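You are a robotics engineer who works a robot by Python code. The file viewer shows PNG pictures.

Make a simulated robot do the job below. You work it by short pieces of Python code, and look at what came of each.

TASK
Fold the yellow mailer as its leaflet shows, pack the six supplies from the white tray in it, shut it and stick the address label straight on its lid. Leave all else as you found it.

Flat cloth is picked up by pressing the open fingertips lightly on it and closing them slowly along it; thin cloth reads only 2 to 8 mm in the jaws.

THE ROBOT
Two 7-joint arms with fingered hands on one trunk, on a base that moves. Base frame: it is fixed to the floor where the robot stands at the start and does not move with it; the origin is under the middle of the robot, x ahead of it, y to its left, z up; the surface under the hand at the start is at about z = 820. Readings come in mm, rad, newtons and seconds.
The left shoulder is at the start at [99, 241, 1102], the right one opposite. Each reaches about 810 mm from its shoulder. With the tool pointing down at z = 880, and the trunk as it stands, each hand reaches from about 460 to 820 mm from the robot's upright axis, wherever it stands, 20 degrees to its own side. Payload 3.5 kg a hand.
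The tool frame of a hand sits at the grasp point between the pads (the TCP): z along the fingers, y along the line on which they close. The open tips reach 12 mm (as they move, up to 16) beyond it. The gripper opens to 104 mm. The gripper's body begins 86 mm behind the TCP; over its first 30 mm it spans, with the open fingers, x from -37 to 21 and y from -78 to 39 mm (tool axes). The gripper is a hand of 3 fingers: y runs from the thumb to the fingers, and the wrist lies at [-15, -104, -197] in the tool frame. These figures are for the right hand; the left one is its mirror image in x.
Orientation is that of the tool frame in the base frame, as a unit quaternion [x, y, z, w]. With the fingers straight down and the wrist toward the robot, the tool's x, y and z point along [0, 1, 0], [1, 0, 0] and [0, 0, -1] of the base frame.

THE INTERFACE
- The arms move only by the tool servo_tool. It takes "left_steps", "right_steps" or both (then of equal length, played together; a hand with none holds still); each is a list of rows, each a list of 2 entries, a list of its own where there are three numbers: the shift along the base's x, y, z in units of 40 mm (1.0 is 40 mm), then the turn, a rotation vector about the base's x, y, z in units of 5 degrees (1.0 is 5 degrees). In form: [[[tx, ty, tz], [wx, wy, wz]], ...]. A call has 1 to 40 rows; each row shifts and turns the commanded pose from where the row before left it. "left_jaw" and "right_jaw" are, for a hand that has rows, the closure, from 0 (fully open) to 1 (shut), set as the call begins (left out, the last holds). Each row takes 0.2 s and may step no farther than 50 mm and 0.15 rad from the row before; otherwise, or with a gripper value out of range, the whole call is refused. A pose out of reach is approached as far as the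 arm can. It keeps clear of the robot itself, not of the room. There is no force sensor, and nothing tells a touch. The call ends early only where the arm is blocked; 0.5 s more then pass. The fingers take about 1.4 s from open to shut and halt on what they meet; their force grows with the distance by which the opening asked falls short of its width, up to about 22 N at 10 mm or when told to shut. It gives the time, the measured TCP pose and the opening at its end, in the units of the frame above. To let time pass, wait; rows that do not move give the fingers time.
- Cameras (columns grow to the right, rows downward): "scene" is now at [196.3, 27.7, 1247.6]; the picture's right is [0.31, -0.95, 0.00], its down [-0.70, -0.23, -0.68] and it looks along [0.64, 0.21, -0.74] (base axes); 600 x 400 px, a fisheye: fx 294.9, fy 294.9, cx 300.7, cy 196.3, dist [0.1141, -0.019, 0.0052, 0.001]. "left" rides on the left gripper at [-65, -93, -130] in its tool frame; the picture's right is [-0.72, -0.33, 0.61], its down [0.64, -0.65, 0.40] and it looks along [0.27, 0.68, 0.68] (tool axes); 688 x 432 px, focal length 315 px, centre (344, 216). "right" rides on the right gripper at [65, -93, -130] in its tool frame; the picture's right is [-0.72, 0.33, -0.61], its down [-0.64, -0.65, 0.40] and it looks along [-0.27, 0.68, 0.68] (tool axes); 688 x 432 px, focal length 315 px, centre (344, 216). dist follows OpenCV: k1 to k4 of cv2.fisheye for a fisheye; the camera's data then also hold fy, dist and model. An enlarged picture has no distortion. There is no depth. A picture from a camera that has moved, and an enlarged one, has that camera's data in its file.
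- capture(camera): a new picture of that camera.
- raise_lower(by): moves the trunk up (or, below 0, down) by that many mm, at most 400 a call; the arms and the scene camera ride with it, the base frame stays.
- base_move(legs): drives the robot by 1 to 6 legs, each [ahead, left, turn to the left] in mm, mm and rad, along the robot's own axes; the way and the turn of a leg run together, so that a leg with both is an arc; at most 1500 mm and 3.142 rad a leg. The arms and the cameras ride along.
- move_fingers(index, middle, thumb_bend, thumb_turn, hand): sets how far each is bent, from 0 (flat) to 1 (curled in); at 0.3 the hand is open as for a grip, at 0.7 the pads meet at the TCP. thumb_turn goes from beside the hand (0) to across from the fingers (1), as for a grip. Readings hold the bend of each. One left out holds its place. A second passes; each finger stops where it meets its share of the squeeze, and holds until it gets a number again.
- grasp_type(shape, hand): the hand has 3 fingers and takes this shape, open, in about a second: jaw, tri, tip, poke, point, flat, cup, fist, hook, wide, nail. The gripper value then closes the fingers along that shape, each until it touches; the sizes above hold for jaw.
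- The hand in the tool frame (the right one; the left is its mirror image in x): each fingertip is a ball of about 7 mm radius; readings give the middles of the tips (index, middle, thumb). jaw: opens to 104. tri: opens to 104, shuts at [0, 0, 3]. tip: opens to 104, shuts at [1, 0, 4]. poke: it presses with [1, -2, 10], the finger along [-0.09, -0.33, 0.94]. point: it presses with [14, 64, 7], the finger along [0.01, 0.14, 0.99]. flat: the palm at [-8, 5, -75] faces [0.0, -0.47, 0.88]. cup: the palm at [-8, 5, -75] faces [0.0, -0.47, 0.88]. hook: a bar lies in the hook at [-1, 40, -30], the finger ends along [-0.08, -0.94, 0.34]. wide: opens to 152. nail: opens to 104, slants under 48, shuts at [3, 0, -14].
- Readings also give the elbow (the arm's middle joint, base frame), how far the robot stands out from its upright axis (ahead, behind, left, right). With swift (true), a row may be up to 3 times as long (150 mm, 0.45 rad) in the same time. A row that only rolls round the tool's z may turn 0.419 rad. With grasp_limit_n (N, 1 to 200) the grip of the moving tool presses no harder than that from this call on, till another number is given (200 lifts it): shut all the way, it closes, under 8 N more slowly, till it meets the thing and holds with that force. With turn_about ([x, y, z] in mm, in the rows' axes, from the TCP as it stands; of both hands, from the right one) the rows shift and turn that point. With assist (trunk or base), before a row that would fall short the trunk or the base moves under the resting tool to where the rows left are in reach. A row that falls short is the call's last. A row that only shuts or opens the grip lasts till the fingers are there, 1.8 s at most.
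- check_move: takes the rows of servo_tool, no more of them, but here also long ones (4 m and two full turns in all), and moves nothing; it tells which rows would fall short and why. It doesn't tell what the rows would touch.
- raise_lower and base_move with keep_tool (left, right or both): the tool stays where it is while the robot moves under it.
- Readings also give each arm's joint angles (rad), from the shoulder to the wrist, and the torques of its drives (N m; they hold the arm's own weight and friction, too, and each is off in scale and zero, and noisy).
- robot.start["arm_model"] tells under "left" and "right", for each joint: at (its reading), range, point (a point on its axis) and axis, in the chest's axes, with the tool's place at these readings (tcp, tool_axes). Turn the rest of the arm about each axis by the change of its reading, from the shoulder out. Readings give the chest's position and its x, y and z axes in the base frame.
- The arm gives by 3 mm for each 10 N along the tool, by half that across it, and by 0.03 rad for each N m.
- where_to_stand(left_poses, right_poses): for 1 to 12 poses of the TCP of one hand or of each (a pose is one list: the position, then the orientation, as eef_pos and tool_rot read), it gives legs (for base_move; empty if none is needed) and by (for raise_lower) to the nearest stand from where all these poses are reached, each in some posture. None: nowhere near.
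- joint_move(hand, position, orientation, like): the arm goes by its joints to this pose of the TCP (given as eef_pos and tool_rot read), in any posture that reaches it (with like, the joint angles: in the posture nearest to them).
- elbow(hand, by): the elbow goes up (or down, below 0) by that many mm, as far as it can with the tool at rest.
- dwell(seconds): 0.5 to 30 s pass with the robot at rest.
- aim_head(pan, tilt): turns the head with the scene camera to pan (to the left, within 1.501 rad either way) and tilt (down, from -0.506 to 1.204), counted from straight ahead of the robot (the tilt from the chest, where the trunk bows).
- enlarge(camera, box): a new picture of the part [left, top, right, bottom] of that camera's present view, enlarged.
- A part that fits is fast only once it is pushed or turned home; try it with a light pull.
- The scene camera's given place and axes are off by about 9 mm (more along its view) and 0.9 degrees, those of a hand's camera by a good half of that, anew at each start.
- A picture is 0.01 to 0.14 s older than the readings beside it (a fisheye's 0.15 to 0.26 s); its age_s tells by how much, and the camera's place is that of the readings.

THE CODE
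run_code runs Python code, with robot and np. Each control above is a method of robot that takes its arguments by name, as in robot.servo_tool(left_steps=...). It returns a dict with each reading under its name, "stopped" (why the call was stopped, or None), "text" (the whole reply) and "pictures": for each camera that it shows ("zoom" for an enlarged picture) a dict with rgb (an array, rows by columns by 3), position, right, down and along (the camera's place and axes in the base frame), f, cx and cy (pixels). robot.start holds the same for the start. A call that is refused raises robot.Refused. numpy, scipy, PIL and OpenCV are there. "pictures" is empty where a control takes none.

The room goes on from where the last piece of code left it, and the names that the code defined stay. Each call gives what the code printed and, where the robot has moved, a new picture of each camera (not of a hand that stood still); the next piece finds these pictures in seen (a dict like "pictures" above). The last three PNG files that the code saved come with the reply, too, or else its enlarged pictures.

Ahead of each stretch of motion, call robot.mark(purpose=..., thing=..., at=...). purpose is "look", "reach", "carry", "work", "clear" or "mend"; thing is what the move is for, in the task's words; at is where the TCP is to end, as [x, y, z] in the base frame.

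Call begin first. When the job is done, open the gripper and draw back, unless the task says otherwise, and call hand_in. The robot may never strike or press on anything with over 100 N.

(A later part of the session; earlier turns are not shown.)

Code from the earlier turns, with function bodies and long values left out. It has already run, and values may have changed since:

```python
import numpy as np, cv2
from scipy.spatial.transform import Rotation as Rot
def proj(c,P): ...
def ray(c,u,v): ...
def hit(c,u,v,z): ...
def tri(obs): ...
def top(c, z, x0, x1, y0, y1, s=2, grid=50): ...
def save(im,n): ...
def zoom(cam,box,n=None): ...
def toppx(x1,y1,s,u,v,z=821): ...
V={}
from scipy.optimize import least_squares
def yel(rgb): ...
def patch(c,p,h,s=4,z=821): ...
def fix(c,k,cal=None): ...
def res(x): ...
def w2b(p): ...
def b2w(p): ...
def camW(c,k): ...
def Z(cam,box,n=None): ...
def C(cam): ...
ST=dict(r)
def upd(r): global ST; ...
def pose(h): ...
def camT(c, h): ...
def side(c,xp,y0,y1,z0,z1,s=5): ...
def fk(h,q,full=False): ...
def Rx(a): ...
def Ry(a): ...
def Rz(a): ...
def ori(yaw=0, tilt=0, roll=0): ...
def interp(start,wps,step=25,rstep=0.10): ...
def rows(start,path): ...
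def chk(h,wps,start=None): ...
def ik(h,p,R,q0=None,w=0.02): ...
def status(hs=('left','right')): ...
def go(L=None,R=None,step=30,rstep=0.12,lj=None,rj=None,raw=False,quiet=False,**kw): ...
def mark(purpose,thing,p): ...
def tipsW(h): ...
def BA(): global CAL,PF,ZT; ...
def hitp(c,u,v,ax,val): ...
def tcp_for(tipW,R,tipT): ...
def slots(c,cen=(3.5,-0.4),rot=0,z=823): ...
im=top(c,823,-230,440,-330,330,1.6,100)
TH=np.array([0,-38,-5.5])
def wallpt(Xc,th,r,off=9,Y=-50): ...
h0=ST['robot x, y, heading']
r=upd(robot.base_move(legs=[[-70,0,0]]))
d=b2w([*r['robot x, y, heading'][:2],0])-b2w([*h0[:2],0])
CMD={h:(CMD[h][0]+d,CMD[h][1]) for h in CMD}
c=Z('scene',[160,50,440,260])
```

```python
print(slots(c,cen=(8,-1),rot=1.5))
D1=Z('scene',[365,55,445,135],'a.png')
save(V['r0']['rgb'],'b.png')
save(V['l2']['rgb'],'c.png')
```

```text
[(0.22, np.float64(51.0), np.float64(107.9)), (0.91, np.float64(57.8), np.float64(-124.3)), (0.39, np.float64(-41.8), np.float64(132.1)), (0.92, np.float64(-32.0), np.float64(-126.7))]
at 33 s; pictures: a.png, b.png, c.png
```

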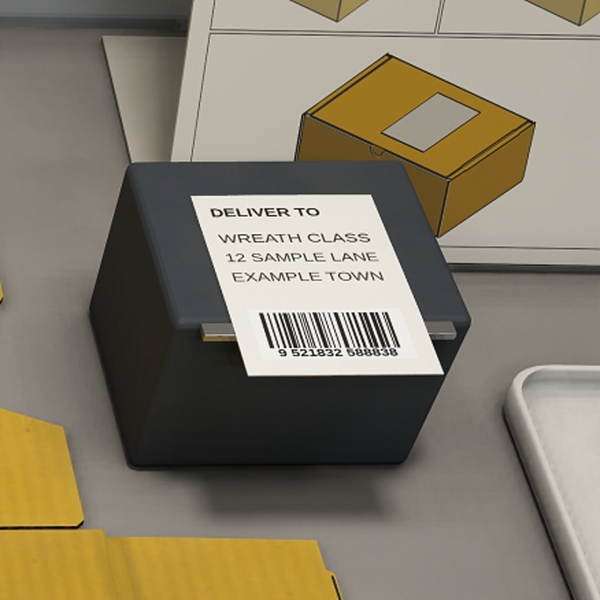

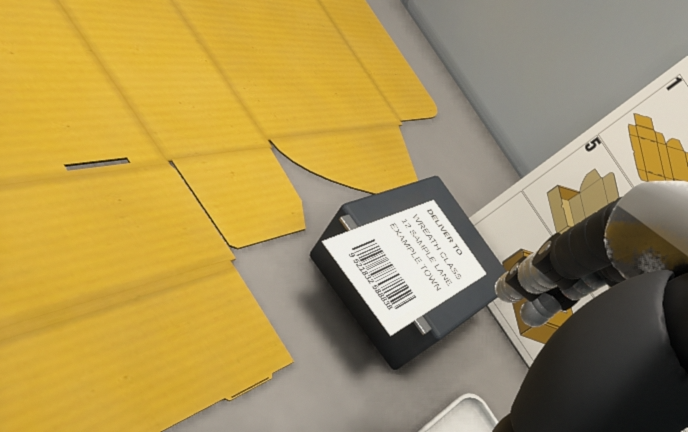

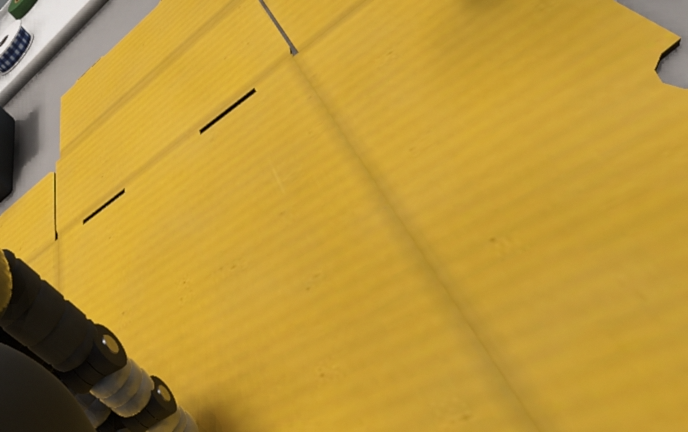

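```python
r0=camW(V['r0'],'r')
LAB=[]
for a,b in[((191,196),(429,195)),((371,195),(486,273)),((443,374),(391,335)),((246,376),(321,240))]:
    p,e=tri([(D1,*a),(r0,*b)]);LAB.append(p);print(p,np.round(e,1))
print(hit(D1,128,469,820),hit(D1,400,464,820),hit(D1,90,315,820),hit(D1,203,324,LAB[0][2]))
FI=np.array([-1,57.7,2.3]);FL=np.array([2,58.7,3.3])
Rr=ori(0,-4)
print(chk('right',[(tcp_for([-100,-200,880],Rr,FI),Rr),(tcp_for([105,-228,828],Rr,FI),Rr),(tcp_for([30,-228,828],Rr,FI),Rr)])['text'])
print(chk('left',[(tcp_for([94,245,828],Rr,FL),Rr),(tcp_for([20,245,828],Rr,FL),Rr)])['text'])
```

```text
[ 213.  -246.6  902.8] [0.6 0.6]
[ 222.5 -325.2  898. ] [0.7 0.7]
[ 109.3 -329.2  896.4] [0.8 0.8]
[ 105.9 -252.1  896.9] [0.7 0.7]
[ 142.3 -230.7  820. ] [ 147.8 -349.3  820. ] [ 247.  -228.4  820. ] [ 130.3 -237.7  902.8]
every row is in reach
right fingertips at the last pose, as now bent (base frame): [[501.0, 112.0, 839.0], [463.0, 117.0, 884.0], [431.0, 138.0, 845.0]]
every row is in reach
left fingertips at the last pose, as now bent (base frame): [[669.0, 543.0, 832.0], [674.0, 558.0, 831.0], [561.0, 590.0, 840.0]]
at 33 s; pictures: scene
```

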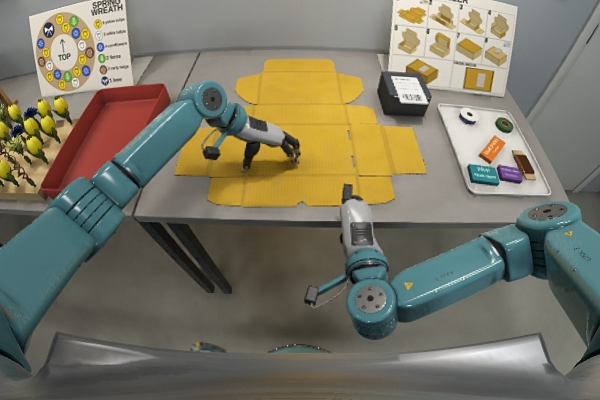

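```python
CMD['right']=(pose('right')[0]-[0,0,0.8],CMD['right'][1])
CMD['left']=(np.array([-55.3,67.5,830.]),CMD['left'][1])
Rr=ori(0,-5,-15);Rl=ori(0,-5)
mark('reach','yellow mailer',tcp_for([107,-226,829],Rr,FI))
Lp=interp(CMD['left'],[([-50,75,865],ori(-70)),(tcp_for([95,245,860],Rl,FL),Rl),(tcp_for([95,245,838],Rl,FL),Rl,12)],30,0.13)
Rp=interp(CMD['right'],[([-170,-110,900],ori(0,25)),(tcp_for([100,-220,860],Rr,FI),Rr),(tcp_for([108,-226,838],Rr,FI),Rr,12)],28,0.13)
r=go(L=Lp,R=Rp,raw=True,rj=0.0)
z=zoom('right',[250,80,450,260],'a.png')
```

```text
left p [36.3, 243.9, 850.5] err [-0.5, 0.9, 4.1] [0.2, -0.7, -0.3] w 101.5 bend [0.3, 0.3, 0.3, 0.97]
   tipsW [[94.6, 238.0, 843.8], [95.1, 254.0, 842.1], [-22.3, 244.0, 852.4]] tipsT [[-5.6, 58.7, 2.3], [10.4, 59.2, 4.0], [-0.3, -58.6, 2.5]]
   q [1.02, 0.39, -0.74, 1.06, 0.57, -1.12, 0.38] tq [9.63, 0.81, 4.84, 4.91, -0.04, 0.54, 0.08] elb [-325.0, 332.0, 1051.0]
right p [50.6, -222.1, 846.7] err [-0.1, 1.0, 1.9] [-0.1, 0.1, 0.1] w 98.6 bend [0.3, 0.93, 0.33, 0.98]
   tipsW [[108.4, -224.4, 839.4], [51.3, -219.0, 894.6], [-8.8, -220.7, 851.1]] tipsT [[-0.4, 58.2, 2.5], [-9.5, -3.5, -46.9], [0.3, -59.6, 0.7]]
   q [1.4, 0.35, -1.61, 0.94, 0.82, -1.04, 0.8] tq [16.1, 0.87, 4.4, 0.65, -0.43, 0.33, 0.1] elb [-268.0, -318.0, 1131.0]
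at 36 s; pictures: scene, right, left, a.png
```

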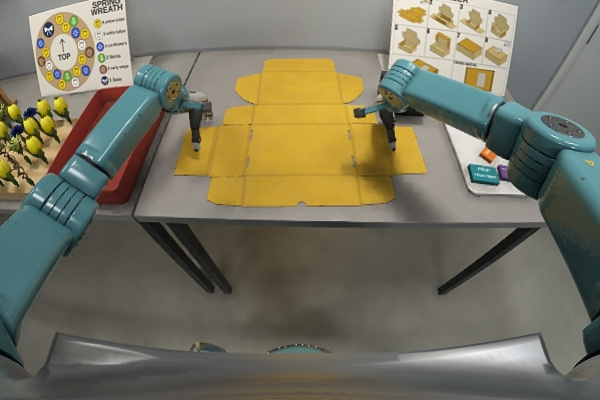

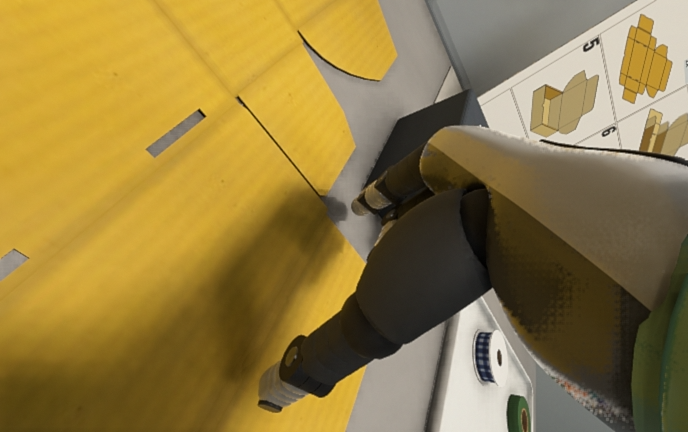

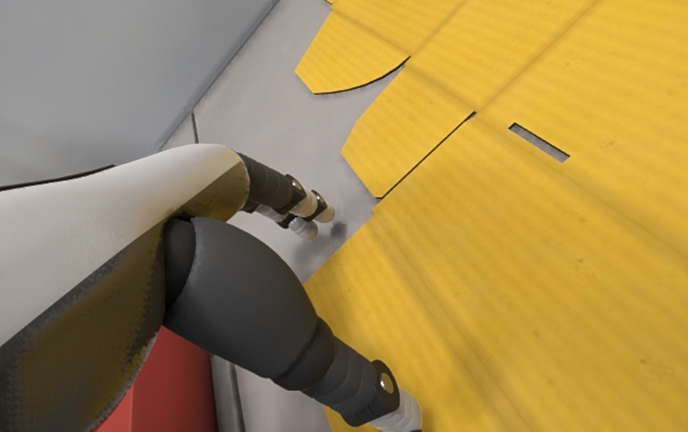

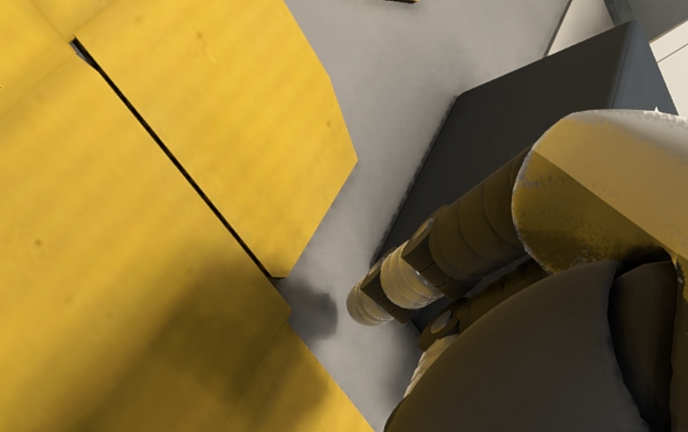

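```python
def sync(h,dz=0.6):
    p,R=pose(h);CMD[h]=(p-[0,0,dz],R)
sync('left');sync('right',1.2)
FL=np.array([2.4,59,3.6]);FI=np.array([-0.4,58.2,2.5])
r=go(L=[(tcp_for([94,245,827.5],Rl,FL),Rl)],R=[(tcp_for([108,-226,827.3],Rr,FI),Rr)],step=7)
mark('work','yellow mailer',tcp_for([24,-226,828],Rr,FI))
Lp=[(tcp_for([x,245,827.8],Rl,FL),Rl) for x in np.linspace(94,24,11)[1:]]
Rp=[(tcp_for([x,-226,827.6],Rr,FI),Rr) for x in np.linspace(108,24,11)[1:]]
r=go(L=Lp,R=Rp,raw=True)
c=Z('scene',[160,50,440,260],'a.png');print(slots(c,cen=(-61,-1)))
```

```text
left p [35.5, 243.1, 836.4] err [-0.1, 0.5, 0.2] [0.1, -0.2, 0.2] w 101.5 bend [0.3, 0.3, 0.3, 0.97]
   tipsW [[93.8, 237.8, 829.2], [94.1, 253.8, 827.5], [-23.2, 242.5, 838.8]] tipsT [[-5.6, 58.7, 2.3], [10.4, 59.2, 4.0], [-0.3, -58.6, 2.5]]
   q [1.01, 0.37, -0.74, 1.02, 0.56, -1.09, 0.38] tq [9.8, 0.74, 4.72, 4.38, -0.05, 0.54, 0.03] elb [-323.0, 330.0, 1052.0]
right p [49.1, -224.1, 835.1] err [-1.2, -0.4, 0.6] [-0.1, 0.1, 0.1] w 98.6 bend [0.3, 0.93, 0.33, 0.98]
   tipsW [[106.8, -226.4, 827.8], [49.8, -221.0, 883.0], [-10.3, -222.6, 839.5]] tipsT [[-0.4, 58.2, 2.5], [-9.5, -3.5, -46.9], [0.3, -59.6, 0.7]]
   q [1.39, 0.33, -1.64, 0.9, 0.83, -1.0, 0.8] tq [15.82, -0.06, 4.73, 0.18, -0.36, 0.3, 0.0] elb [-268.0, -313.0, 1128.0]
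left p [-34.9, 240.2, 838.4] err [-0.5, -2.4, 1.9] [0.1, -0.6, 0.2] w 101.7 bend [0.3, 0.31, 0.3, 0.97]
   tipsW [[23.4, 234.9, 831.6], [21.7, 251.9, 830.1], [-93.6, 239.6, 840.4]] tipsT [[-5.6, 58.7, 2.3], [11.4, 57.2, 4.0], [-0.3, -58.6, 2.5]]
   q [0.82, 0.55, -0.74, 1.47, 0.53, -1.23, 0.58] tq [7.15, 2.05, 4.82, 3.58, 0.08, 0.07, 0.08] elb [-375.0, 378.0, 1025.0]
right p [-34.9, -224.1, 835.6] err [-1.2, -0.4, 0.8] [-0.1, -0.1, 0.1] w 98.7 bend [0.29, 0.93, 0.34, 0.98]
   tipsW [[24.0, -225.6, 829.3], [-34.5, -221.0, 883.5], [-94.4, -222.7, 839.7]] tipsT [[0.1, 59.3, 1.5], [-9.5, -3.5, -46.9], [0.3, -59.6, 0.7]]
   q [1.38, 0.58, -1.69, 1.48, 0.68, -1.2, 1.11] tq [13.76, 0.67, 5.4, 0.37, -0.17, 0.08, 0.01] elb [-293.0, -388.0, 1129.0]
[(0.47, np.float64(-10.5), np.float64(120.8)), (0.18, np.float64(-22.5), np.float64(-135.6)), (0.47, np.float64(-99.5), np.float64(109.8)), (0.0, np.float64(-99.5), np.float64(-106.3))]
at 40 s; pictures: scene, right, left, a.png
```

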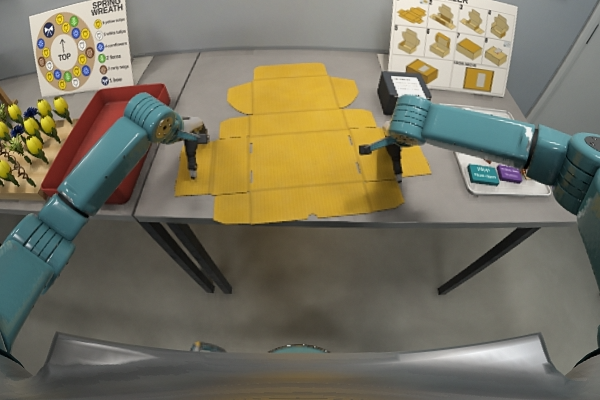

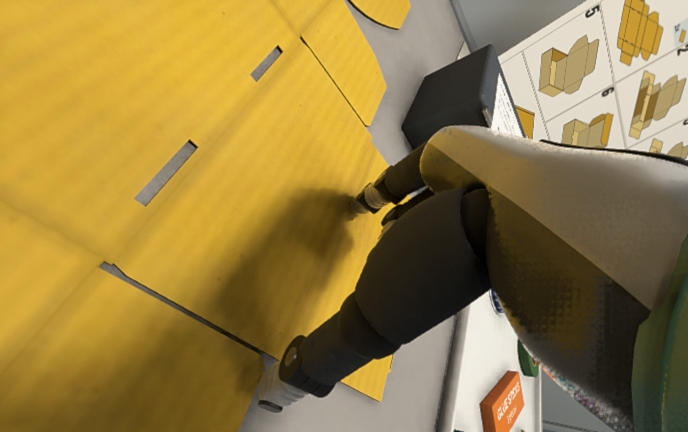

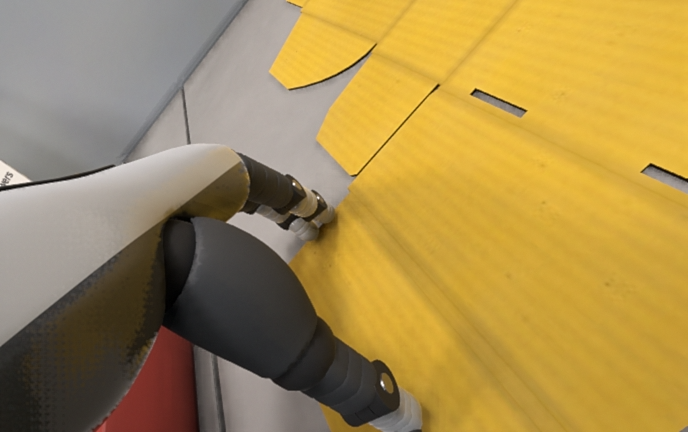

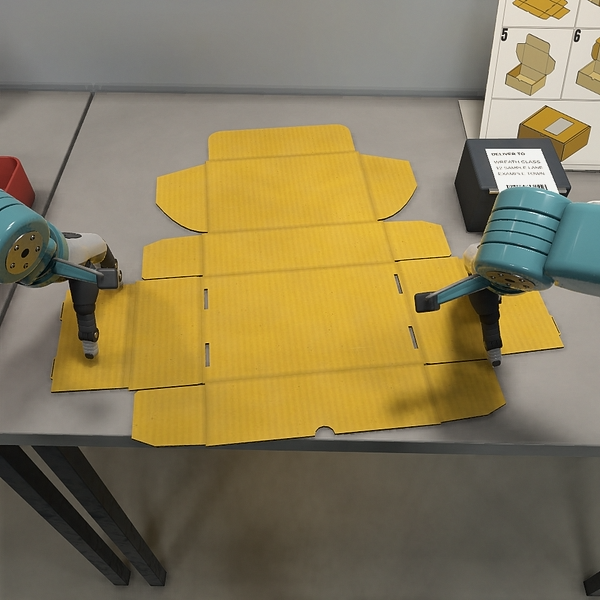

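```python
def blankpose(c,cen,rot,z=823,h=34,show=True):
    pts=[];mod=[]
    for sx in(44.5,-44.5):
        for sy in(125.3,-125.3):
            p=np.array(cen)+(Rz(rot)@[sx,sy,0])[:2]
            I,_=patch(c,p,h,z=z);I=cv2.warpAffine(I,cv2.getRotationMatrix2D((h*4,h*4),-rot,1),I.shape,borderMode=cv2.BORDER_REPLICATE)
            T=np.ones((int(44*4)+1,int(16*4)+1),np.float32);T[20:-20,23:-23]=0
            m=cv2.matchTemplate(I,T,cv2.TM_CCOEFF_NORMED);_,mx,_,loc=cv2.minMaxLoc(m)
            d=np.array([h-(loc[1]+88)/4,h-(loc[0]+32)/4,0]);q=p+(Rz(rot)@d)[:2]
            if mx>0.7: pts.append(q);mod.append([sx,sy])
            if show:print(round(mx,2),q.round(1),end='; ')
    pts=np.array(pts);mod=np.array(mod)
    s=least_squares(lambda x:(mod@Rz(x[2])[:2,:2].T+x[:2]-pts).ravel(),[*cen,rot]);print('->',s.x.round(2).tolist(),np.abs(s.fun).max().round(1));return s.x
B=blankpose(c,(-27,-10),7)
save(top(c,823,-250,440,-330,330,1.4,100),'a.png')
```

```text
0.93 [  7.4 122. ]; 0.92 [  38.6 -126.2]; 0.93 [-81.6 110.8]; 0.93 [ -50.4 -137.4]; -> [-21.49, -7.69, 7.17] 0.4
at 40 s; pictures: a.png
```

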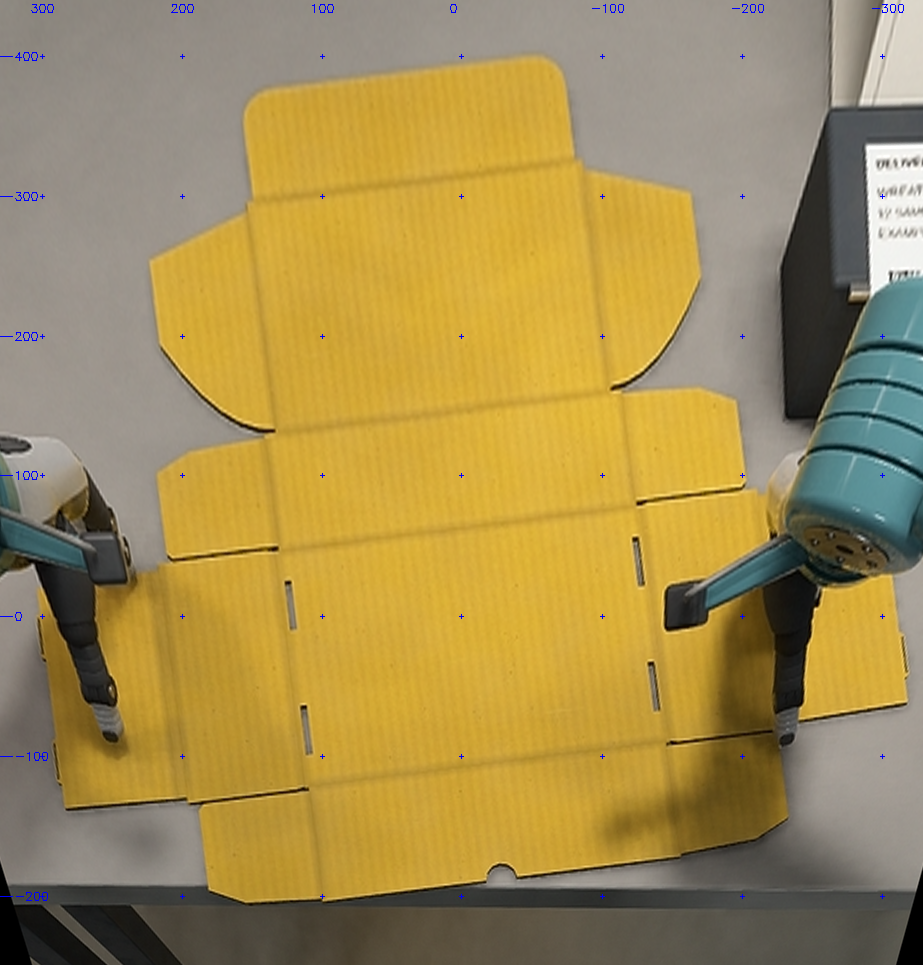

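```python
c=Z('scene',[200,185,290,245],'a.png')
save(top(c,820,-225,-165,20,200,5,10),'b.png')
print(c['position'])
```

```text
[-485.3   -4.8 1360.8]
at 40 s; pictures: a.png, b.png
```

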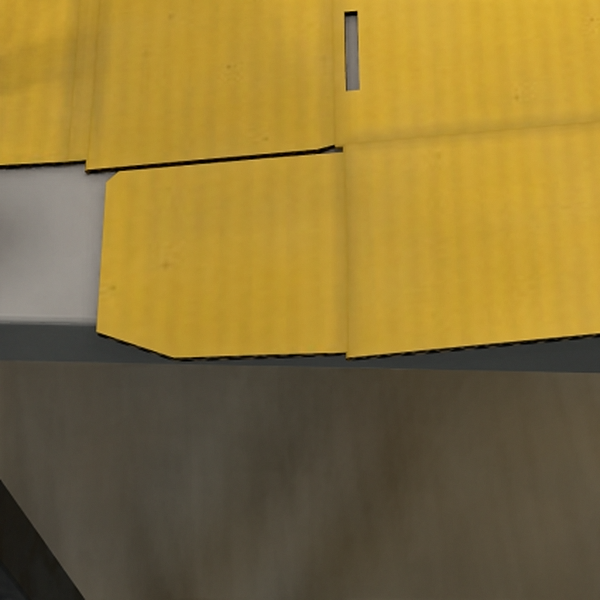

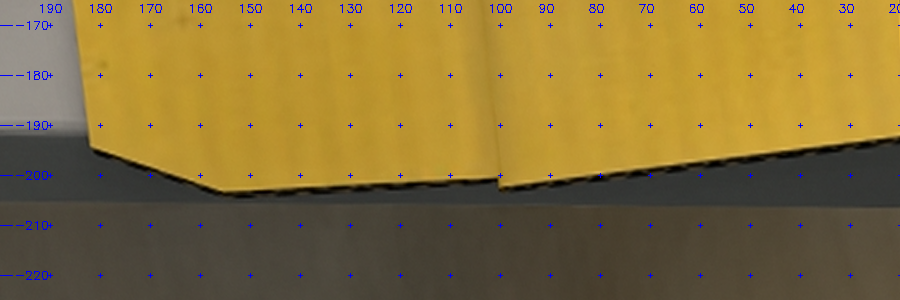

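```python
def bw(p): return Rz(B[2])@np.asarray(p,float)+[B[0],B[1],0]
def wb(p): return (np.asarray(p,float)-[B[0],B[1],0])@Rz(B[2])
def ob(yaw=0,tilt=0,roll=0): return ori(yaw+B[2],tilt,roll)
THL=np.array([0,-38,-5.5])
Rl2=ob(0,30);Rr2=ob(75)
Lw=[(CMD['left'][0]+[-15,-10,40],ori(0,5)),(tcp_for([-215,110,870],Rl2,THL),Rl2),(tcp_for([-232,92,835],Rl2,THL),Rl2),(tcp_for([-222,90,808],Rl2,THL),Rl2,14)]
Rw=[(CMD['right'][0]+[0,10,35],ori(10,0,-10)),(bw([10,-20,860]),Rr2),(bw([10,-20,840]),Rr2,12)]
a=chk('left',Lw)['text'];b=chk('right',Rw)['text'];print(a,b)
if 'every row' in a and 'every row' in b:
    mark('reach','front wall of the mailer',Lw[-1][0])
    r=go(L=[Lw[0]],R=[Rw[0]],step=22,quiet=True)
    upd(robot.grasp_type(shape='nail',hand='left'));upd(robot.grasp_type(shape='jaw',hand='right'))
    r=go(L=Lw[1:],R=Rw[1:],lj=0.42,rj=0)
    z=zoom('left',[320,270,480,390],'a.png')
```

```text
every row is in reach
left fingertips at the last pose, as now bent (base frame): [[480.0, 463.0, 849.0], [484.0, 480.0, 847.0], [381.0, 491.0, 791.0]] every row is in reach
right fingertips at the last pose, as now bent (base frame): [[582.0, 358.0, 839.0], [561.0, 299.0, 888.0], [526.0, 254.0, 840.0]]
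left p [-186.1, 93.6, 821.8] err [0.5, -0.9, -0.4] [-0.2, -0.2, 0.2] w 60.2 bend [0.5, 0.93, 0.38, 1.0]
   tipsW [[-157.0, 97.6, 844.5], [-214.5, 99.6, 860.0], [-221.6, 89.1, 807.7]] tipsT [[0.2, 36.8, -4.9], [9.5, -4.5, -46.8], [0.1, -38.0, -5.8]]
   q [0.25, 0.4, -1.06, 2.0, -0.8, -1.32, 1.32] tq [3.42, -0.34, 2.55, 5.93, -0.44, 0.35, 0.08] elb [-508.0, 330.0, 932.0]
right p [-9.0, -26.5, 840.5] err [0.1, -0.2, 0.5] [-0.1, -0.1, -0.1] w 97.7 bend [0.33, 0.3, 0.34, 0.97]
   tipsW [[-7.9, 28.4, 836.7], [9.4, 30.1, 837.1], [-17.4, -85.5, 839.9]] tipsT [[6.5, 54.5, 3.7], [-10.4, 58.6, 3.3], [0.3, -59.6, 0.7]]
   q [1.35, -0.01, -1.4, 0.37, 1.92, -1.04, -1.28] tq [15.71, -0.32, 2.52, 1.55, 0.43, 0.2, 0.1] elb [-265.0, -212.0, 1117.0]
at 47 s; pictures: scene, right, left, a.png
```

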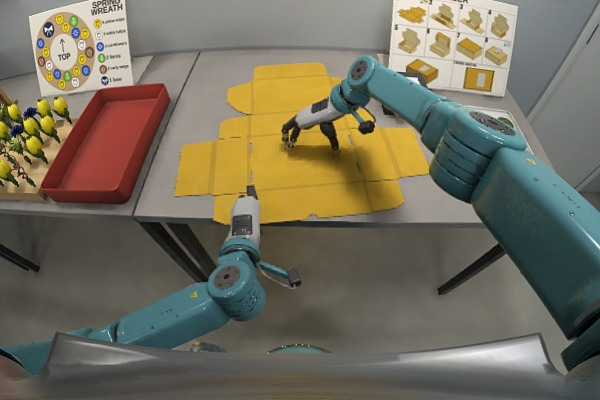

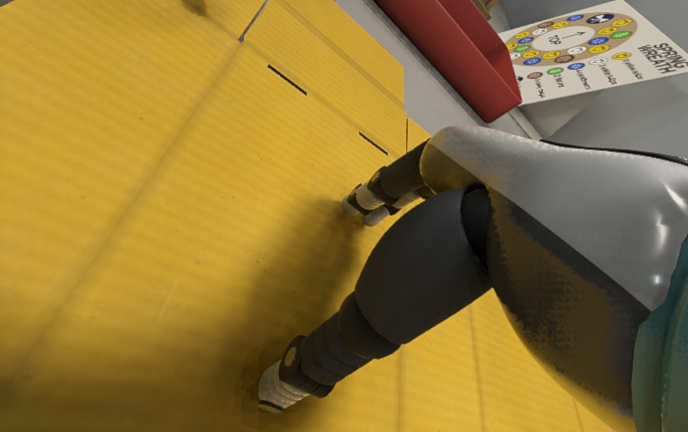

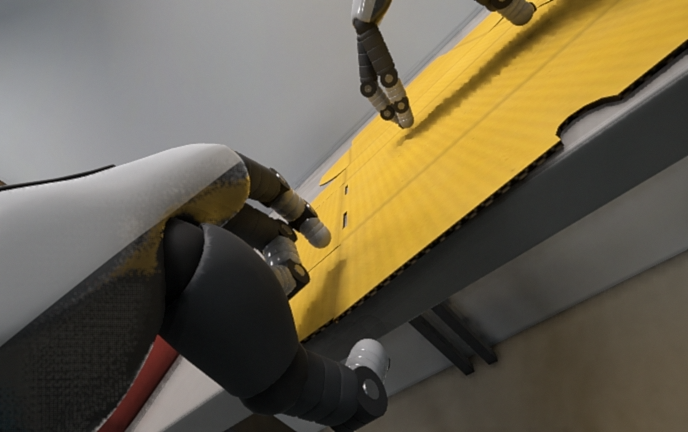

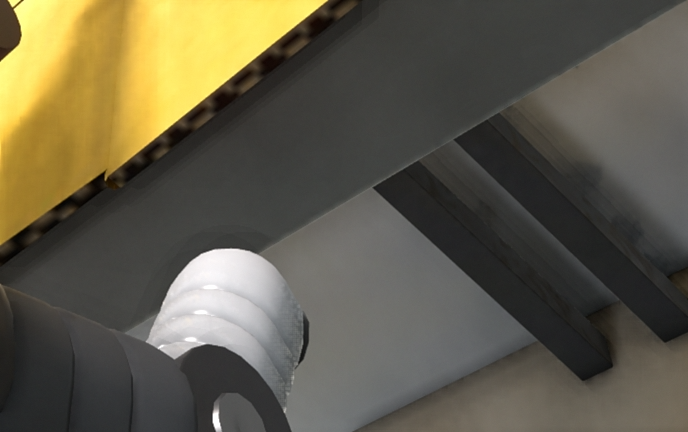

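```python
c=camW(z,'l');print(hit(c,104,173,823),wb(hit(c,104,173,823)))
def fw(th,r,y,off=9):
    a=np.radians(th);return bw([-84-r*np.cos(a)-off*np.sin(a),y,821.5+r*np.sin(a)-off*np.cos(a)])
mark('work','front wall of the mailer',fw(120,66,110))
r=go(L=[(tcp_for([-203,90,809],Rl2,THL),Rl2)],R=[(bw([10,-20,830]),Rr2,6)],step=10)
P=[(tcp_for(p,Rl2,THL),Rl2) for p in [[-202.6,90,815],[-202.6,90,821],fw(10,79,120),fw(17,75,119),fw(25,73,118),fw(33,71,116)]]
r=go(L=P,raw=True)
```

```text
[-201.6  100.5  823. ] [-165.2  129.8  823. ]
left p [-165.8, 94.2, 823.1] err [1.8, -0.2, -0.1] [-0.1, -0.2, 0.2] w 60.2 bend [0.5, 0.93, 0.38, 1.0]
   tipsW [[-136.7, 98.2, 845.8], [-194.2, 100.2, 861.3], [-201.3, 89.7, 809.0]] tipsT [[0.2, 36.8, -4.9], [9.5, -4.5, -46.8], [0.1, -38.0, -5.8]]
   q [0.29, 0.39, -1.04, 1.96, -0.76, -1.29, 1.31] tq [4.2, -1.2, 3.15, 5.56, -0.44, 0.35, 0.08] elb [-496.0, 329.0, 932.0]
right p [-10.4, -25.8, 833.6] err [-1.3, 0.5, 3.6] [0.3, -0.3, -0.3] w 97.0 bend [0.33, 0.3, 0.34, 0.97]
   tipsW [[-9.1, 29.1, 830.2], [8.2, 30.8, 830.7], [-19.1, -84.8, 832.6]] tipsT [[6.5, 54.5, 3.7], [-10.4, 58.6, 3.3], [0.3, -59.6, 0.7]]
   q [1.35, -0.04, -1.45, 0.28, 2.0, -1.03, -1.35] tq [12.34, -1.07, 1.62, 1.06, 0.13, -0.09, -0.01] elb [-267.0, -198.0, 1117.0]
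left p [-149.3, 95.5, 865.2] err [-1.5, 2.1, -1.7] [0.0, -0.3, 0.3] w 60.2 bend [0.5, 0.93, 0.38, 1.0]
   tipsW [[-120.3, 99.5, 888.0], [-177.8, 101.4, 903.3], [-185.6, 91.2, 850.7]] tipsT [[0.2, 36.8, -4.9], [9.5, -4.5, -46.8], [0.4, -38.8, -5.9]]
   q [0.36, 0.38, -1.0, 2.04, -0.66, -1.36, 1.19] tq [5.96, -1.79, 4.72, 6.9, -0.98, 0.96, 0.28] elb [-478.0, 325.0, 939.0]
at 49 s; pictures: scene, right, left
```

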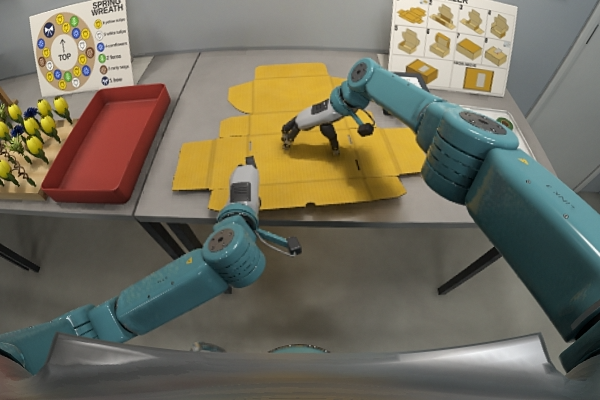

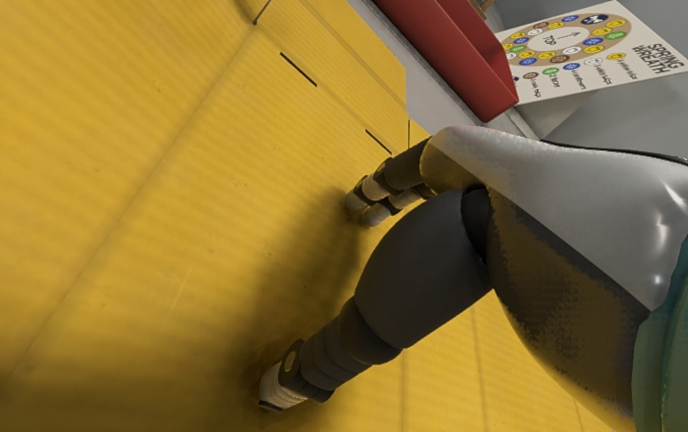

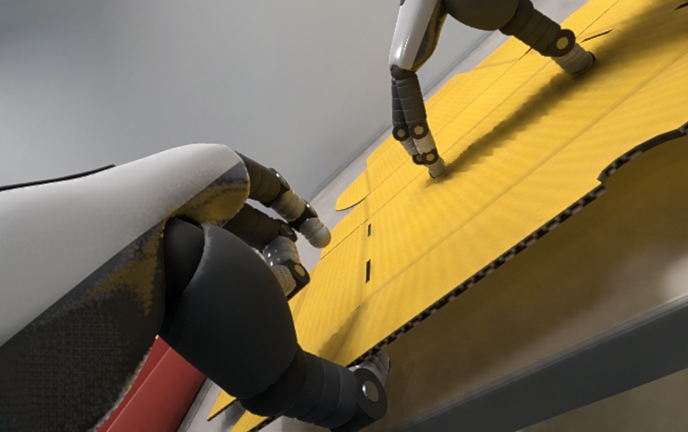

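```python
r=upd(robot.capture(camera='scene'));print([k for k in r.keys()]);status()
cs=Z('scene',[160,50,440,260],'a.png');cl=Z('left',[300,0,688,300],'b.png')
```

```text
['stopped', 'text', 'taken', 'pictures']
left p [-149.3, 95.5, 865.2] err [-1.5, 2.1, -1.7] [0.0, -0.3, 0.3] w 60.2 bend [0.5, 0.93, 0.38, 1.0]
   tipsW [[-120.3, 99.5, 888.0], [-177.8, 101.4, 903.3], [-185.6, 91.2, 850.7]] tipsT [[0.2, 36.8, -4.9], [9.5, -4.5, -46.8], [0.4, -38.8, -5.9]]
   q [0.36, 0.38, -1.0, 2.04, -0.66, -1.36, 1.19] tq [5.96, -1.79, 4.72, 6.9, -0.98, 0.96, 0.28] elb [-478.0, 325.0, 939.0]
right p [-8.5, -26.5, 838.0] err [0.5, -0.2, 8.0] [0.4, -0.5, -0.6] w 95.0 bend [0.31, 0.3, 0.35, 0.97]
   tipsW [[-6.0, 33.4, 836.3], [12.0, 32.2, 834.6], [-17.6, -85.4, 836.8]] tipsT [[6.3, 59.6, 2.1], [-11.6, 61.1, 4.0], [0.3, -59.6, 0.7]]
   q [1.35, -0.04, -1.45, 0.28, 2.0, -1.04, -1.35] tq [8.98, -1.28, 0.0, 0.62, -0.62, -0.29, -0.08] elb [-268.0, -200.0, 1119.0]
at 52 s; pictures: a.png, b.png
```

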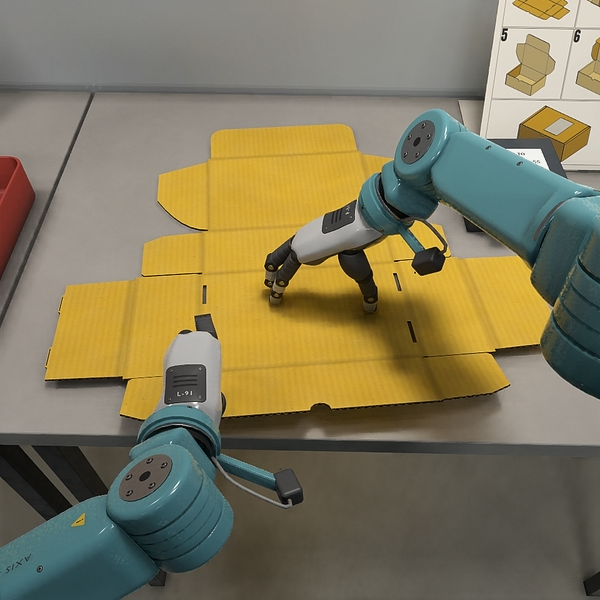

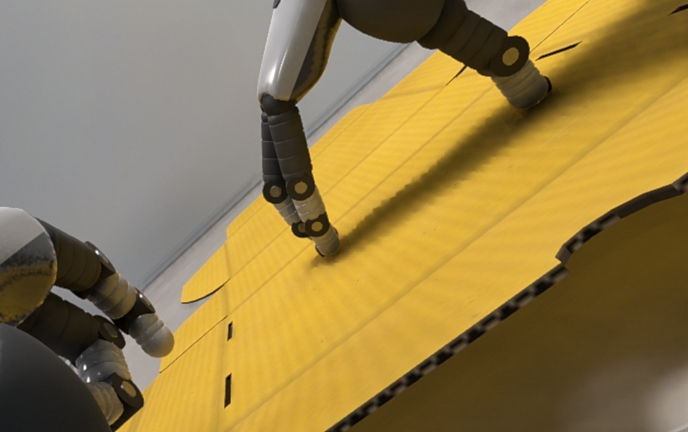

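```python
P=[]
for th,r_,t in[(42,69,29),(52,68,27),(62,67,25),(72,66,23),(82,66,21),(92,66,19),(102,66,17),(111,66,15),(120,66,13),(128,66,12)]:
    R=ob(0,t);P.append((tcp_for(fw(th,r_,max(100,116-(th-33)*0.3)),R,THL),R))
r=go(L=P,R=[(bw([10,-20,827]),Rr2)],raw=True)
cs=Z('scene',[160,50,440,260],'a.png')
P=[]
for th in(115,100,85,72):
    R=ob(0,14);P.append((tcp_for(fw(th,66,100),R,THL),R))
r=go(L=P,raw=True)
cs=Z('scene',[160,50,440,260],'b.png')
```

```text
left p [-46.4, 88.8, 882.6] err [-0.4, -1.2, 1.0] [-0.1, 0.0, 0.2] w 60.2 bend [0.5, 0.93, 0.38, 1.0]
   tipsW [[-11.8, 93.5, 895.0], [-61.6, 96.5, 927.4], [-84.9, 82.6, 881.0]] tipsT [[0.2, 36.8, -4.9], [9.5, -4.5, -46.8], [-1.2, -38.4, -6.5]]
   q [0.7, 0.2, -0.78, 1.68, -0.12, -1.42, 0.9] tq [8.44, -0.84, 5.46, 4.4, -0.63, 0.82, 0.04] elb [-379.0, 276.0, 976.0]
right p [-8.9, -24.5, 832.6] err [0.1, 1.7, 5.6] [0.9, -0.8, -0.6] w 90.0 bend [0.31, 0.3, 0.38, 0.97]
   tipsW [[-6.5, 33.7, 832.2], [10.8, 32.5, 830.1], [-17.7, -79.3, 830.6]] tipsT [[6.2, 57.9, 1.3], [-11.1, 59.3, 3.7], [0.6, -55.5, 1.0]]
   q [1.34, -0.08, -1.39, 0.2, 1.98, -1.05, -1.4] tq [9.45, -1.33, -0.29, 0.36, -0.81, -0.8, 0.0] elb [-271.0, -188.0, 1116.0]
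left p [-107.6, 82.1, 884.1] err [0.6, -0.1, -1.2] [0.0, -0.1, 0.3] w 60.3 bend [0.5, 0.93, 0.38, 1.0]
   tipsW [[-73.4, 86.8, 897.8], [-124.5, 89.5, 928.4], [-145.6, 78.1, 880.6]] tipsT [[0.2, 36.8, -4.9], [9.5, -4.5, -46.8], [0.9, -37.9, -5.9]]
   q [0.57, 0.25, -0.85, 1.93, -0.23, -1.53, 0.96] tq [6.19, -1.15, 4.0, 5.14, -0.31, 0.54, 0.09] elb [-410.0, 290.0, 955.0]
at 58 s; pictures: scene, right, left, a.png, b.png
```

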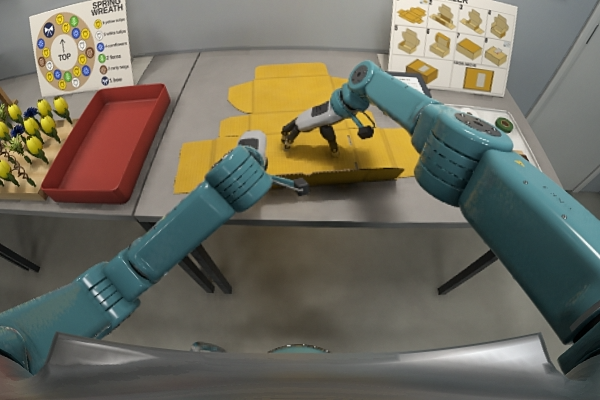

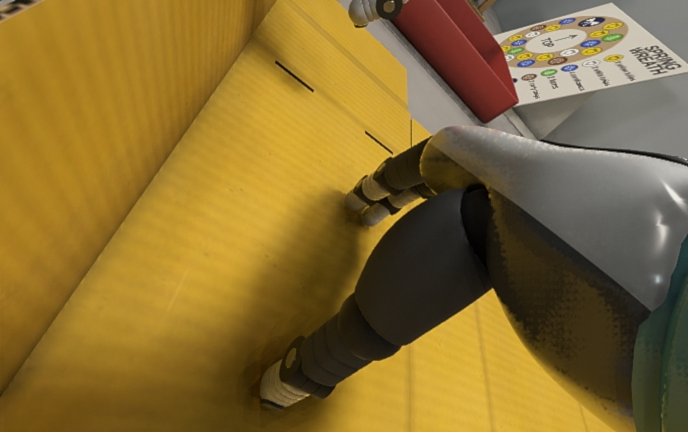

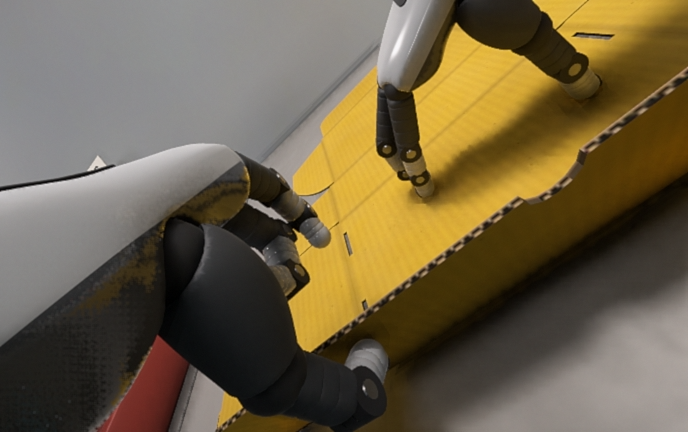

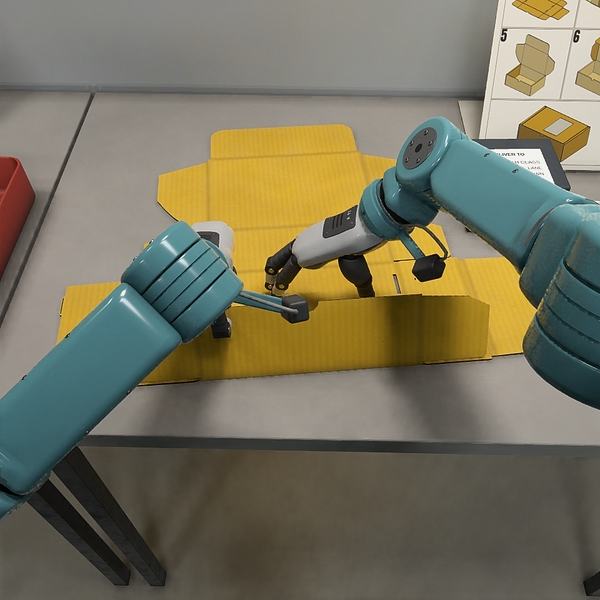

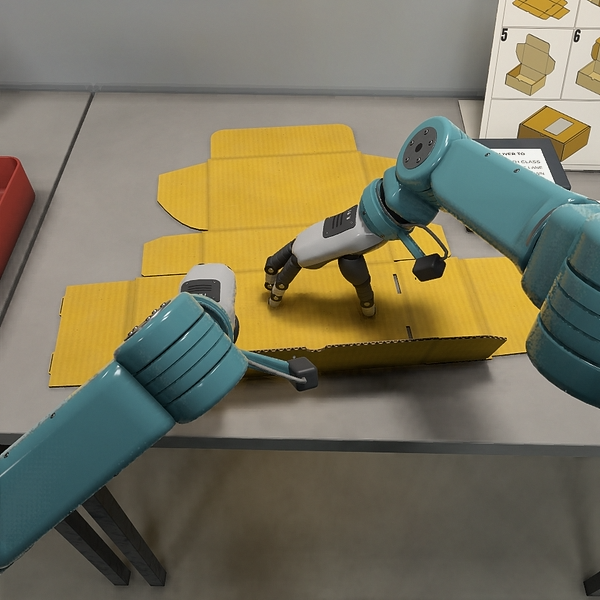

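```python
def HT(ax,pt,a):
    R=Rot.from_rotvec(np.array(ax,float)*np.radians(a)).as_matrix();T=np.eye(4);T[:3,:3]=R;T[:3,3]=np.array(pt,float)-R@np.array(pt,float);return T
PAN={'base':(None,None,None,[(-84,-131.5),(84,-131.5),(84,131.5),(-84,131.5)]),
 'f':('base',(0,1,0),(-84,0,0),[(-84,-128),(-167.5,-128),(-167.5,-10),(-157,0),(-167.5,10),(-167.5,128),(-84,128)]),
 'b':('base',(0,-1,0),(84,0,0),[(84,-128),(167,-128),(167,128),(84,128)]),
 'lid':('b',(0,-1,0),(167,0,0),[(167,-119.5),(331,-119.5),(331,119.5),(167,119.5)]),
 'tuck':('lid',(0,-1,0),(331,0,0),[(331,-115),(390,-115),(404,-108),(409,-95),(409,95),(404,108),(390,115),(331,115)])}
for s,n in((1,'L'),(-1,'R')):
    PAN['fe'+n]=('f',(s,0,0),(0,s*127.5,0),[(-88,s*128),(-88,s*204),(-92,s*207.5),(-150,s*207.5),(-162,s*183),(-165.5,s*128)])
    PAN['be'+n]=('b',(s,0,0),(0,s*127.5,0),[(88,s*128),(88,s*204),(92,s*207.5),(150,s*207.5),(162,s*183),(165.5,s*128)])
    PAN['o'+n]=('base',(s,0,0),(0,s*131.5,0),[(-85.5,s*131.5),(-85.5,s*215),(85.5,s*215),(85.5,s*131.5)])
    PAN['s'+n]=('o'+n,(s,0,0),(0,s*215,0),[(-82,s*215),(-82,s*222),(82,s*222),(82,s*215)])
    PAN['i'+n]=('s'+n,(s,0,0),(0,s*222,0),[(-82,s*222),(-79,s*302),(-60,s*302),(-58,s*305.5),(-30,s*305.5),(-28,s*302),(28,s*302),(30,s*305.5),(58,s*305.5),(60,s*302),(79,s*302),(82,s*222)])
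    PAN['w'+n]=('lid',(s,0,0),(0,s*119.5,0),[(170,s*119.5),(173,s*135),(185,s*153),(205,s*172),(240,s*193),(300,s*193),(324,s*119.5)])
A={k:0. for k in PAN if k!='base'};A.update(bx=B[0],by=B[1],bz=821.5,yaw=B[2],pitch=0.,roll=0.)
def frames(A):
    T=np.eye(4);T[:3,:3]=Rz(A['yaw'])@Ry(A['pitch'])@Rx(A['roll']);T[:3,3]=[A['bx'],A['by'],A['bz']];Ts={'base':T}
    for k,(par,ax,pt,poly) in PAN.items():
        if par: Ts[k]=Ts[par]@HT(ax,pt,A[k])
    return Ts
def mp(A,k,x,y,z=0): return (frames(A)[k]@[x,y,z,1])[:3]
def draw(c,A,n=None,sc=1,only=None):
    im=cv2.resize(c['rgb'],None,fx=sc,fy=sc,interpolation=cv2.INTER_CUBIC).copy();Ts=frames(A)
    for k,v in PAN.items():
        if only and k not in only: continue
        P=np.array([(Ts[k]@[x,y,0,1])[:3] for x,y in v[3]]);uv=proj(c,P)
        if np.isfinite(uv).all() and np.abs(uv).max()<1e4: cv2.polylines(im,[(uv*sc*16-8).astype(np.int32)],True,(0,0,255) if k[0] not in 'fb' else (255,0,0),1,cv2.LINE_AA,4)
    if n: save(im,n)
    return im
def fit(A,keys,O,prior=30):
    # O: list of (cam,u,v,panel,x,y[,z])
    def f(x):
        a=dict(A);a.update(zip(keys,x));Ts=frames(a)
        return np.r_[np.concatenate([(proj(o[0],(Ts[o[3]]@[o[4],o[5],o[6] if len(o)>6 else 0,1])[:3])-o[1:3]) for o in O]),(x-x0)/prior]
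    x0=np.array([A[k] for k in keys],float);s=least_squares(f,x0,loss='soft_l1');a=dict(A);a.update(zip(keys,s.x))
    print({k:round(a[k],1) for k in keys},'res',s.fun[:2*len(O)].round(1).tolist());return a
cl=C('left')
B=blankpose(cs,B[:2],B[2]);A.update(bx=B[0],by=B[1],yaw=B[2],f=80)
A=fit(A,['f'],[(cs,507,338,'feR',-150,-207.5),(cl,524,198,'f',-167.5,10),(cl,581,152,'f',-167.5,-10)])
draw(cs,A,'a.png',1.6);draw(cl,A,'b.png')
```

```text
0.24 [ -4.2 115.2]; 0.92 [  38.6 -124.7]; 0.11 [-75.1  85.7]; 0.6 [ -49.7 -134.2]; -> [-22.01, -6.29, 7.55] 0.0
{'f': np.float64(74.1)} res [1.1, -3.1, 2.7, -21.5, 0.7, -19.0]
at 60 s; pictures: a.png, b.png
```

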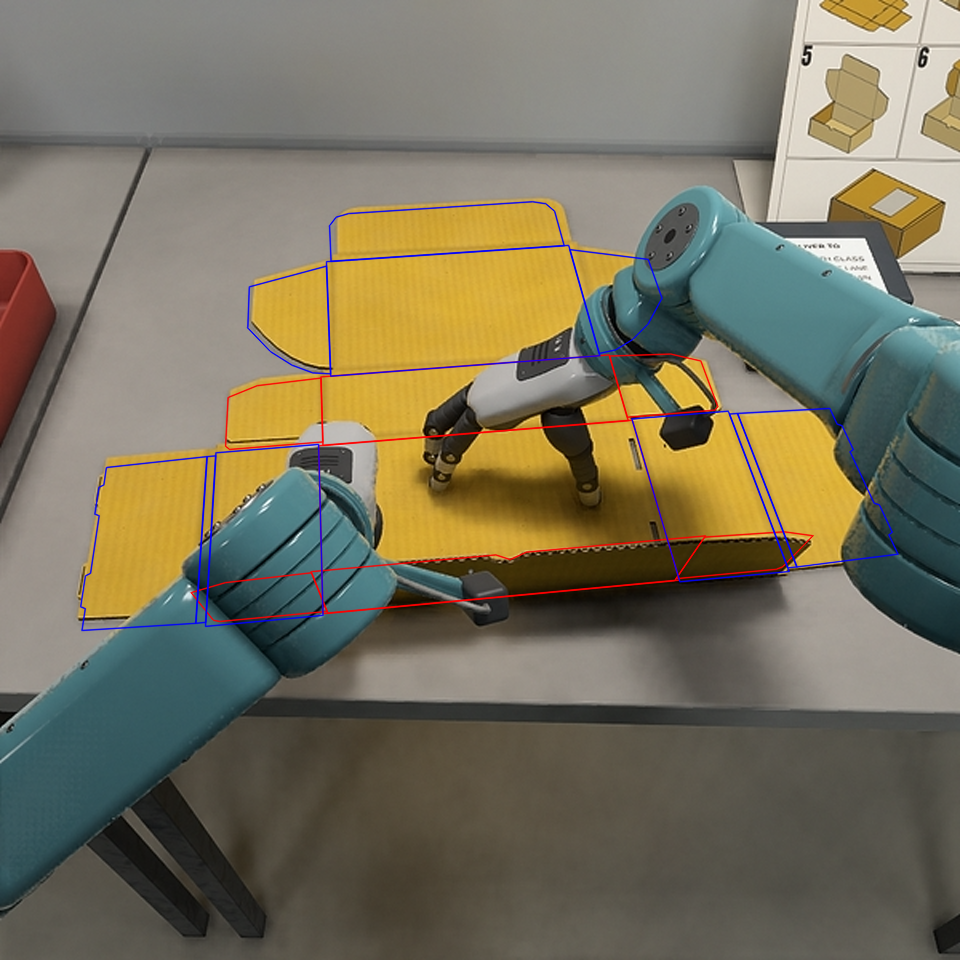

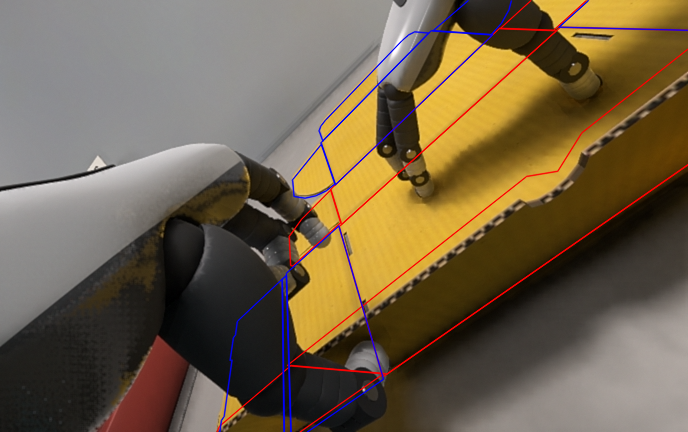

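```python
c1=Z('scene',[165,115,285,215],'a.png');c2=Z('scene',[295,115,425,215],'b.png');c3=Z('left',[320,130,620,400],'c.png')
```

```text
at 63 s; pictures: a.png, b.png, c.png
```

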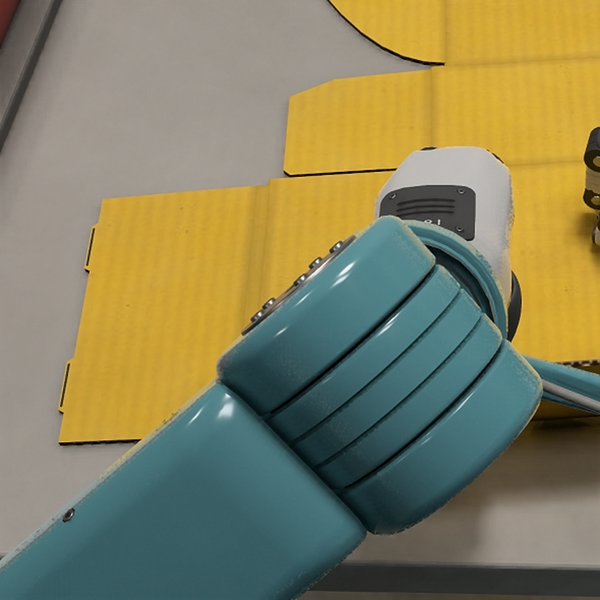

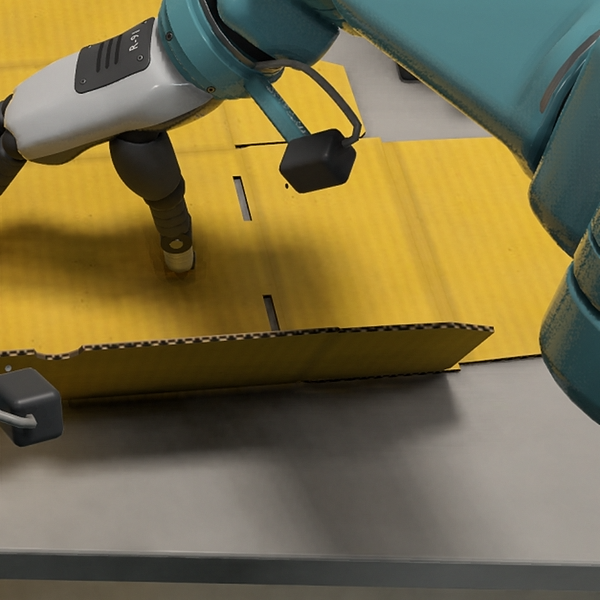

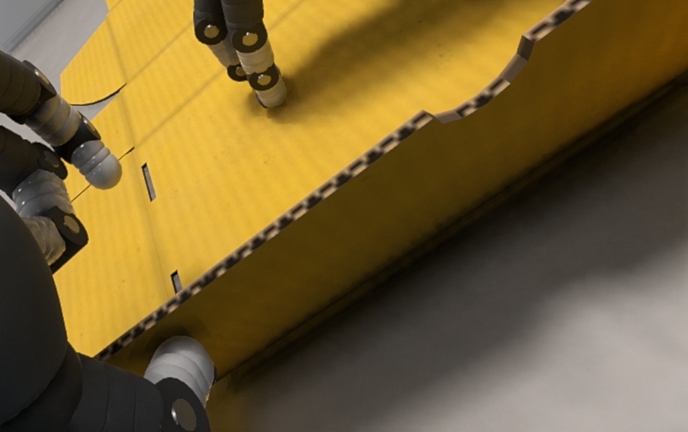

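```python
O=[(c1,104,199,'iL',79,302,1.5),(c1,59,442,'iL',-79,302,1.5),(c1,289,96,'beL',150,207.5,1.5),(c2,242,198,'base',44.5,-125.3,1.5),(c2,380,138,'oR',85.5,-215,1.5),(c2,343,66,'beR',150,-207.5,1.5)]
A=fit(A,['bx','by','yaw'],O)
for a,b in[((c2,38,354),(c3,429,115)),((c2,81,348),(c3,528,38))]:
    p,e=tri([a,b]);B=np.array([A['bx'],A['by'],A['yaw']]);print(p,e,wb(p))
print(wb(tipsW('left')[2]))
print(wb(hit(c2,300,382,821.5)),wb(hit(c2,100,399,821.5)))
```

```text
{'bx': np.float64(-19.4), 'by': np.float64(-4.5), 'yaw': np.float64(6.2)} res [0.3, -0.7, 0.6, 0.3, 1.5, 0.3, -0.1, 0.3, -2.0, 0.4, -2.1, 0.2]
[-118.4   -7.2  880. ] [1.041860250504166, 1.0418602505042638] [-98.7   8.  880. ]
[-127.8  -27.8  895.4] [0.6330166662934351, 0.6330166662934297] [-110.3  -11.5  895.4]
[-116.6   95.6  880.6]
[ -85.6 -131.6  821.5] [-87.  -26.8 821.5]
at 63 s; pictures: none, as the robot has not moved
```

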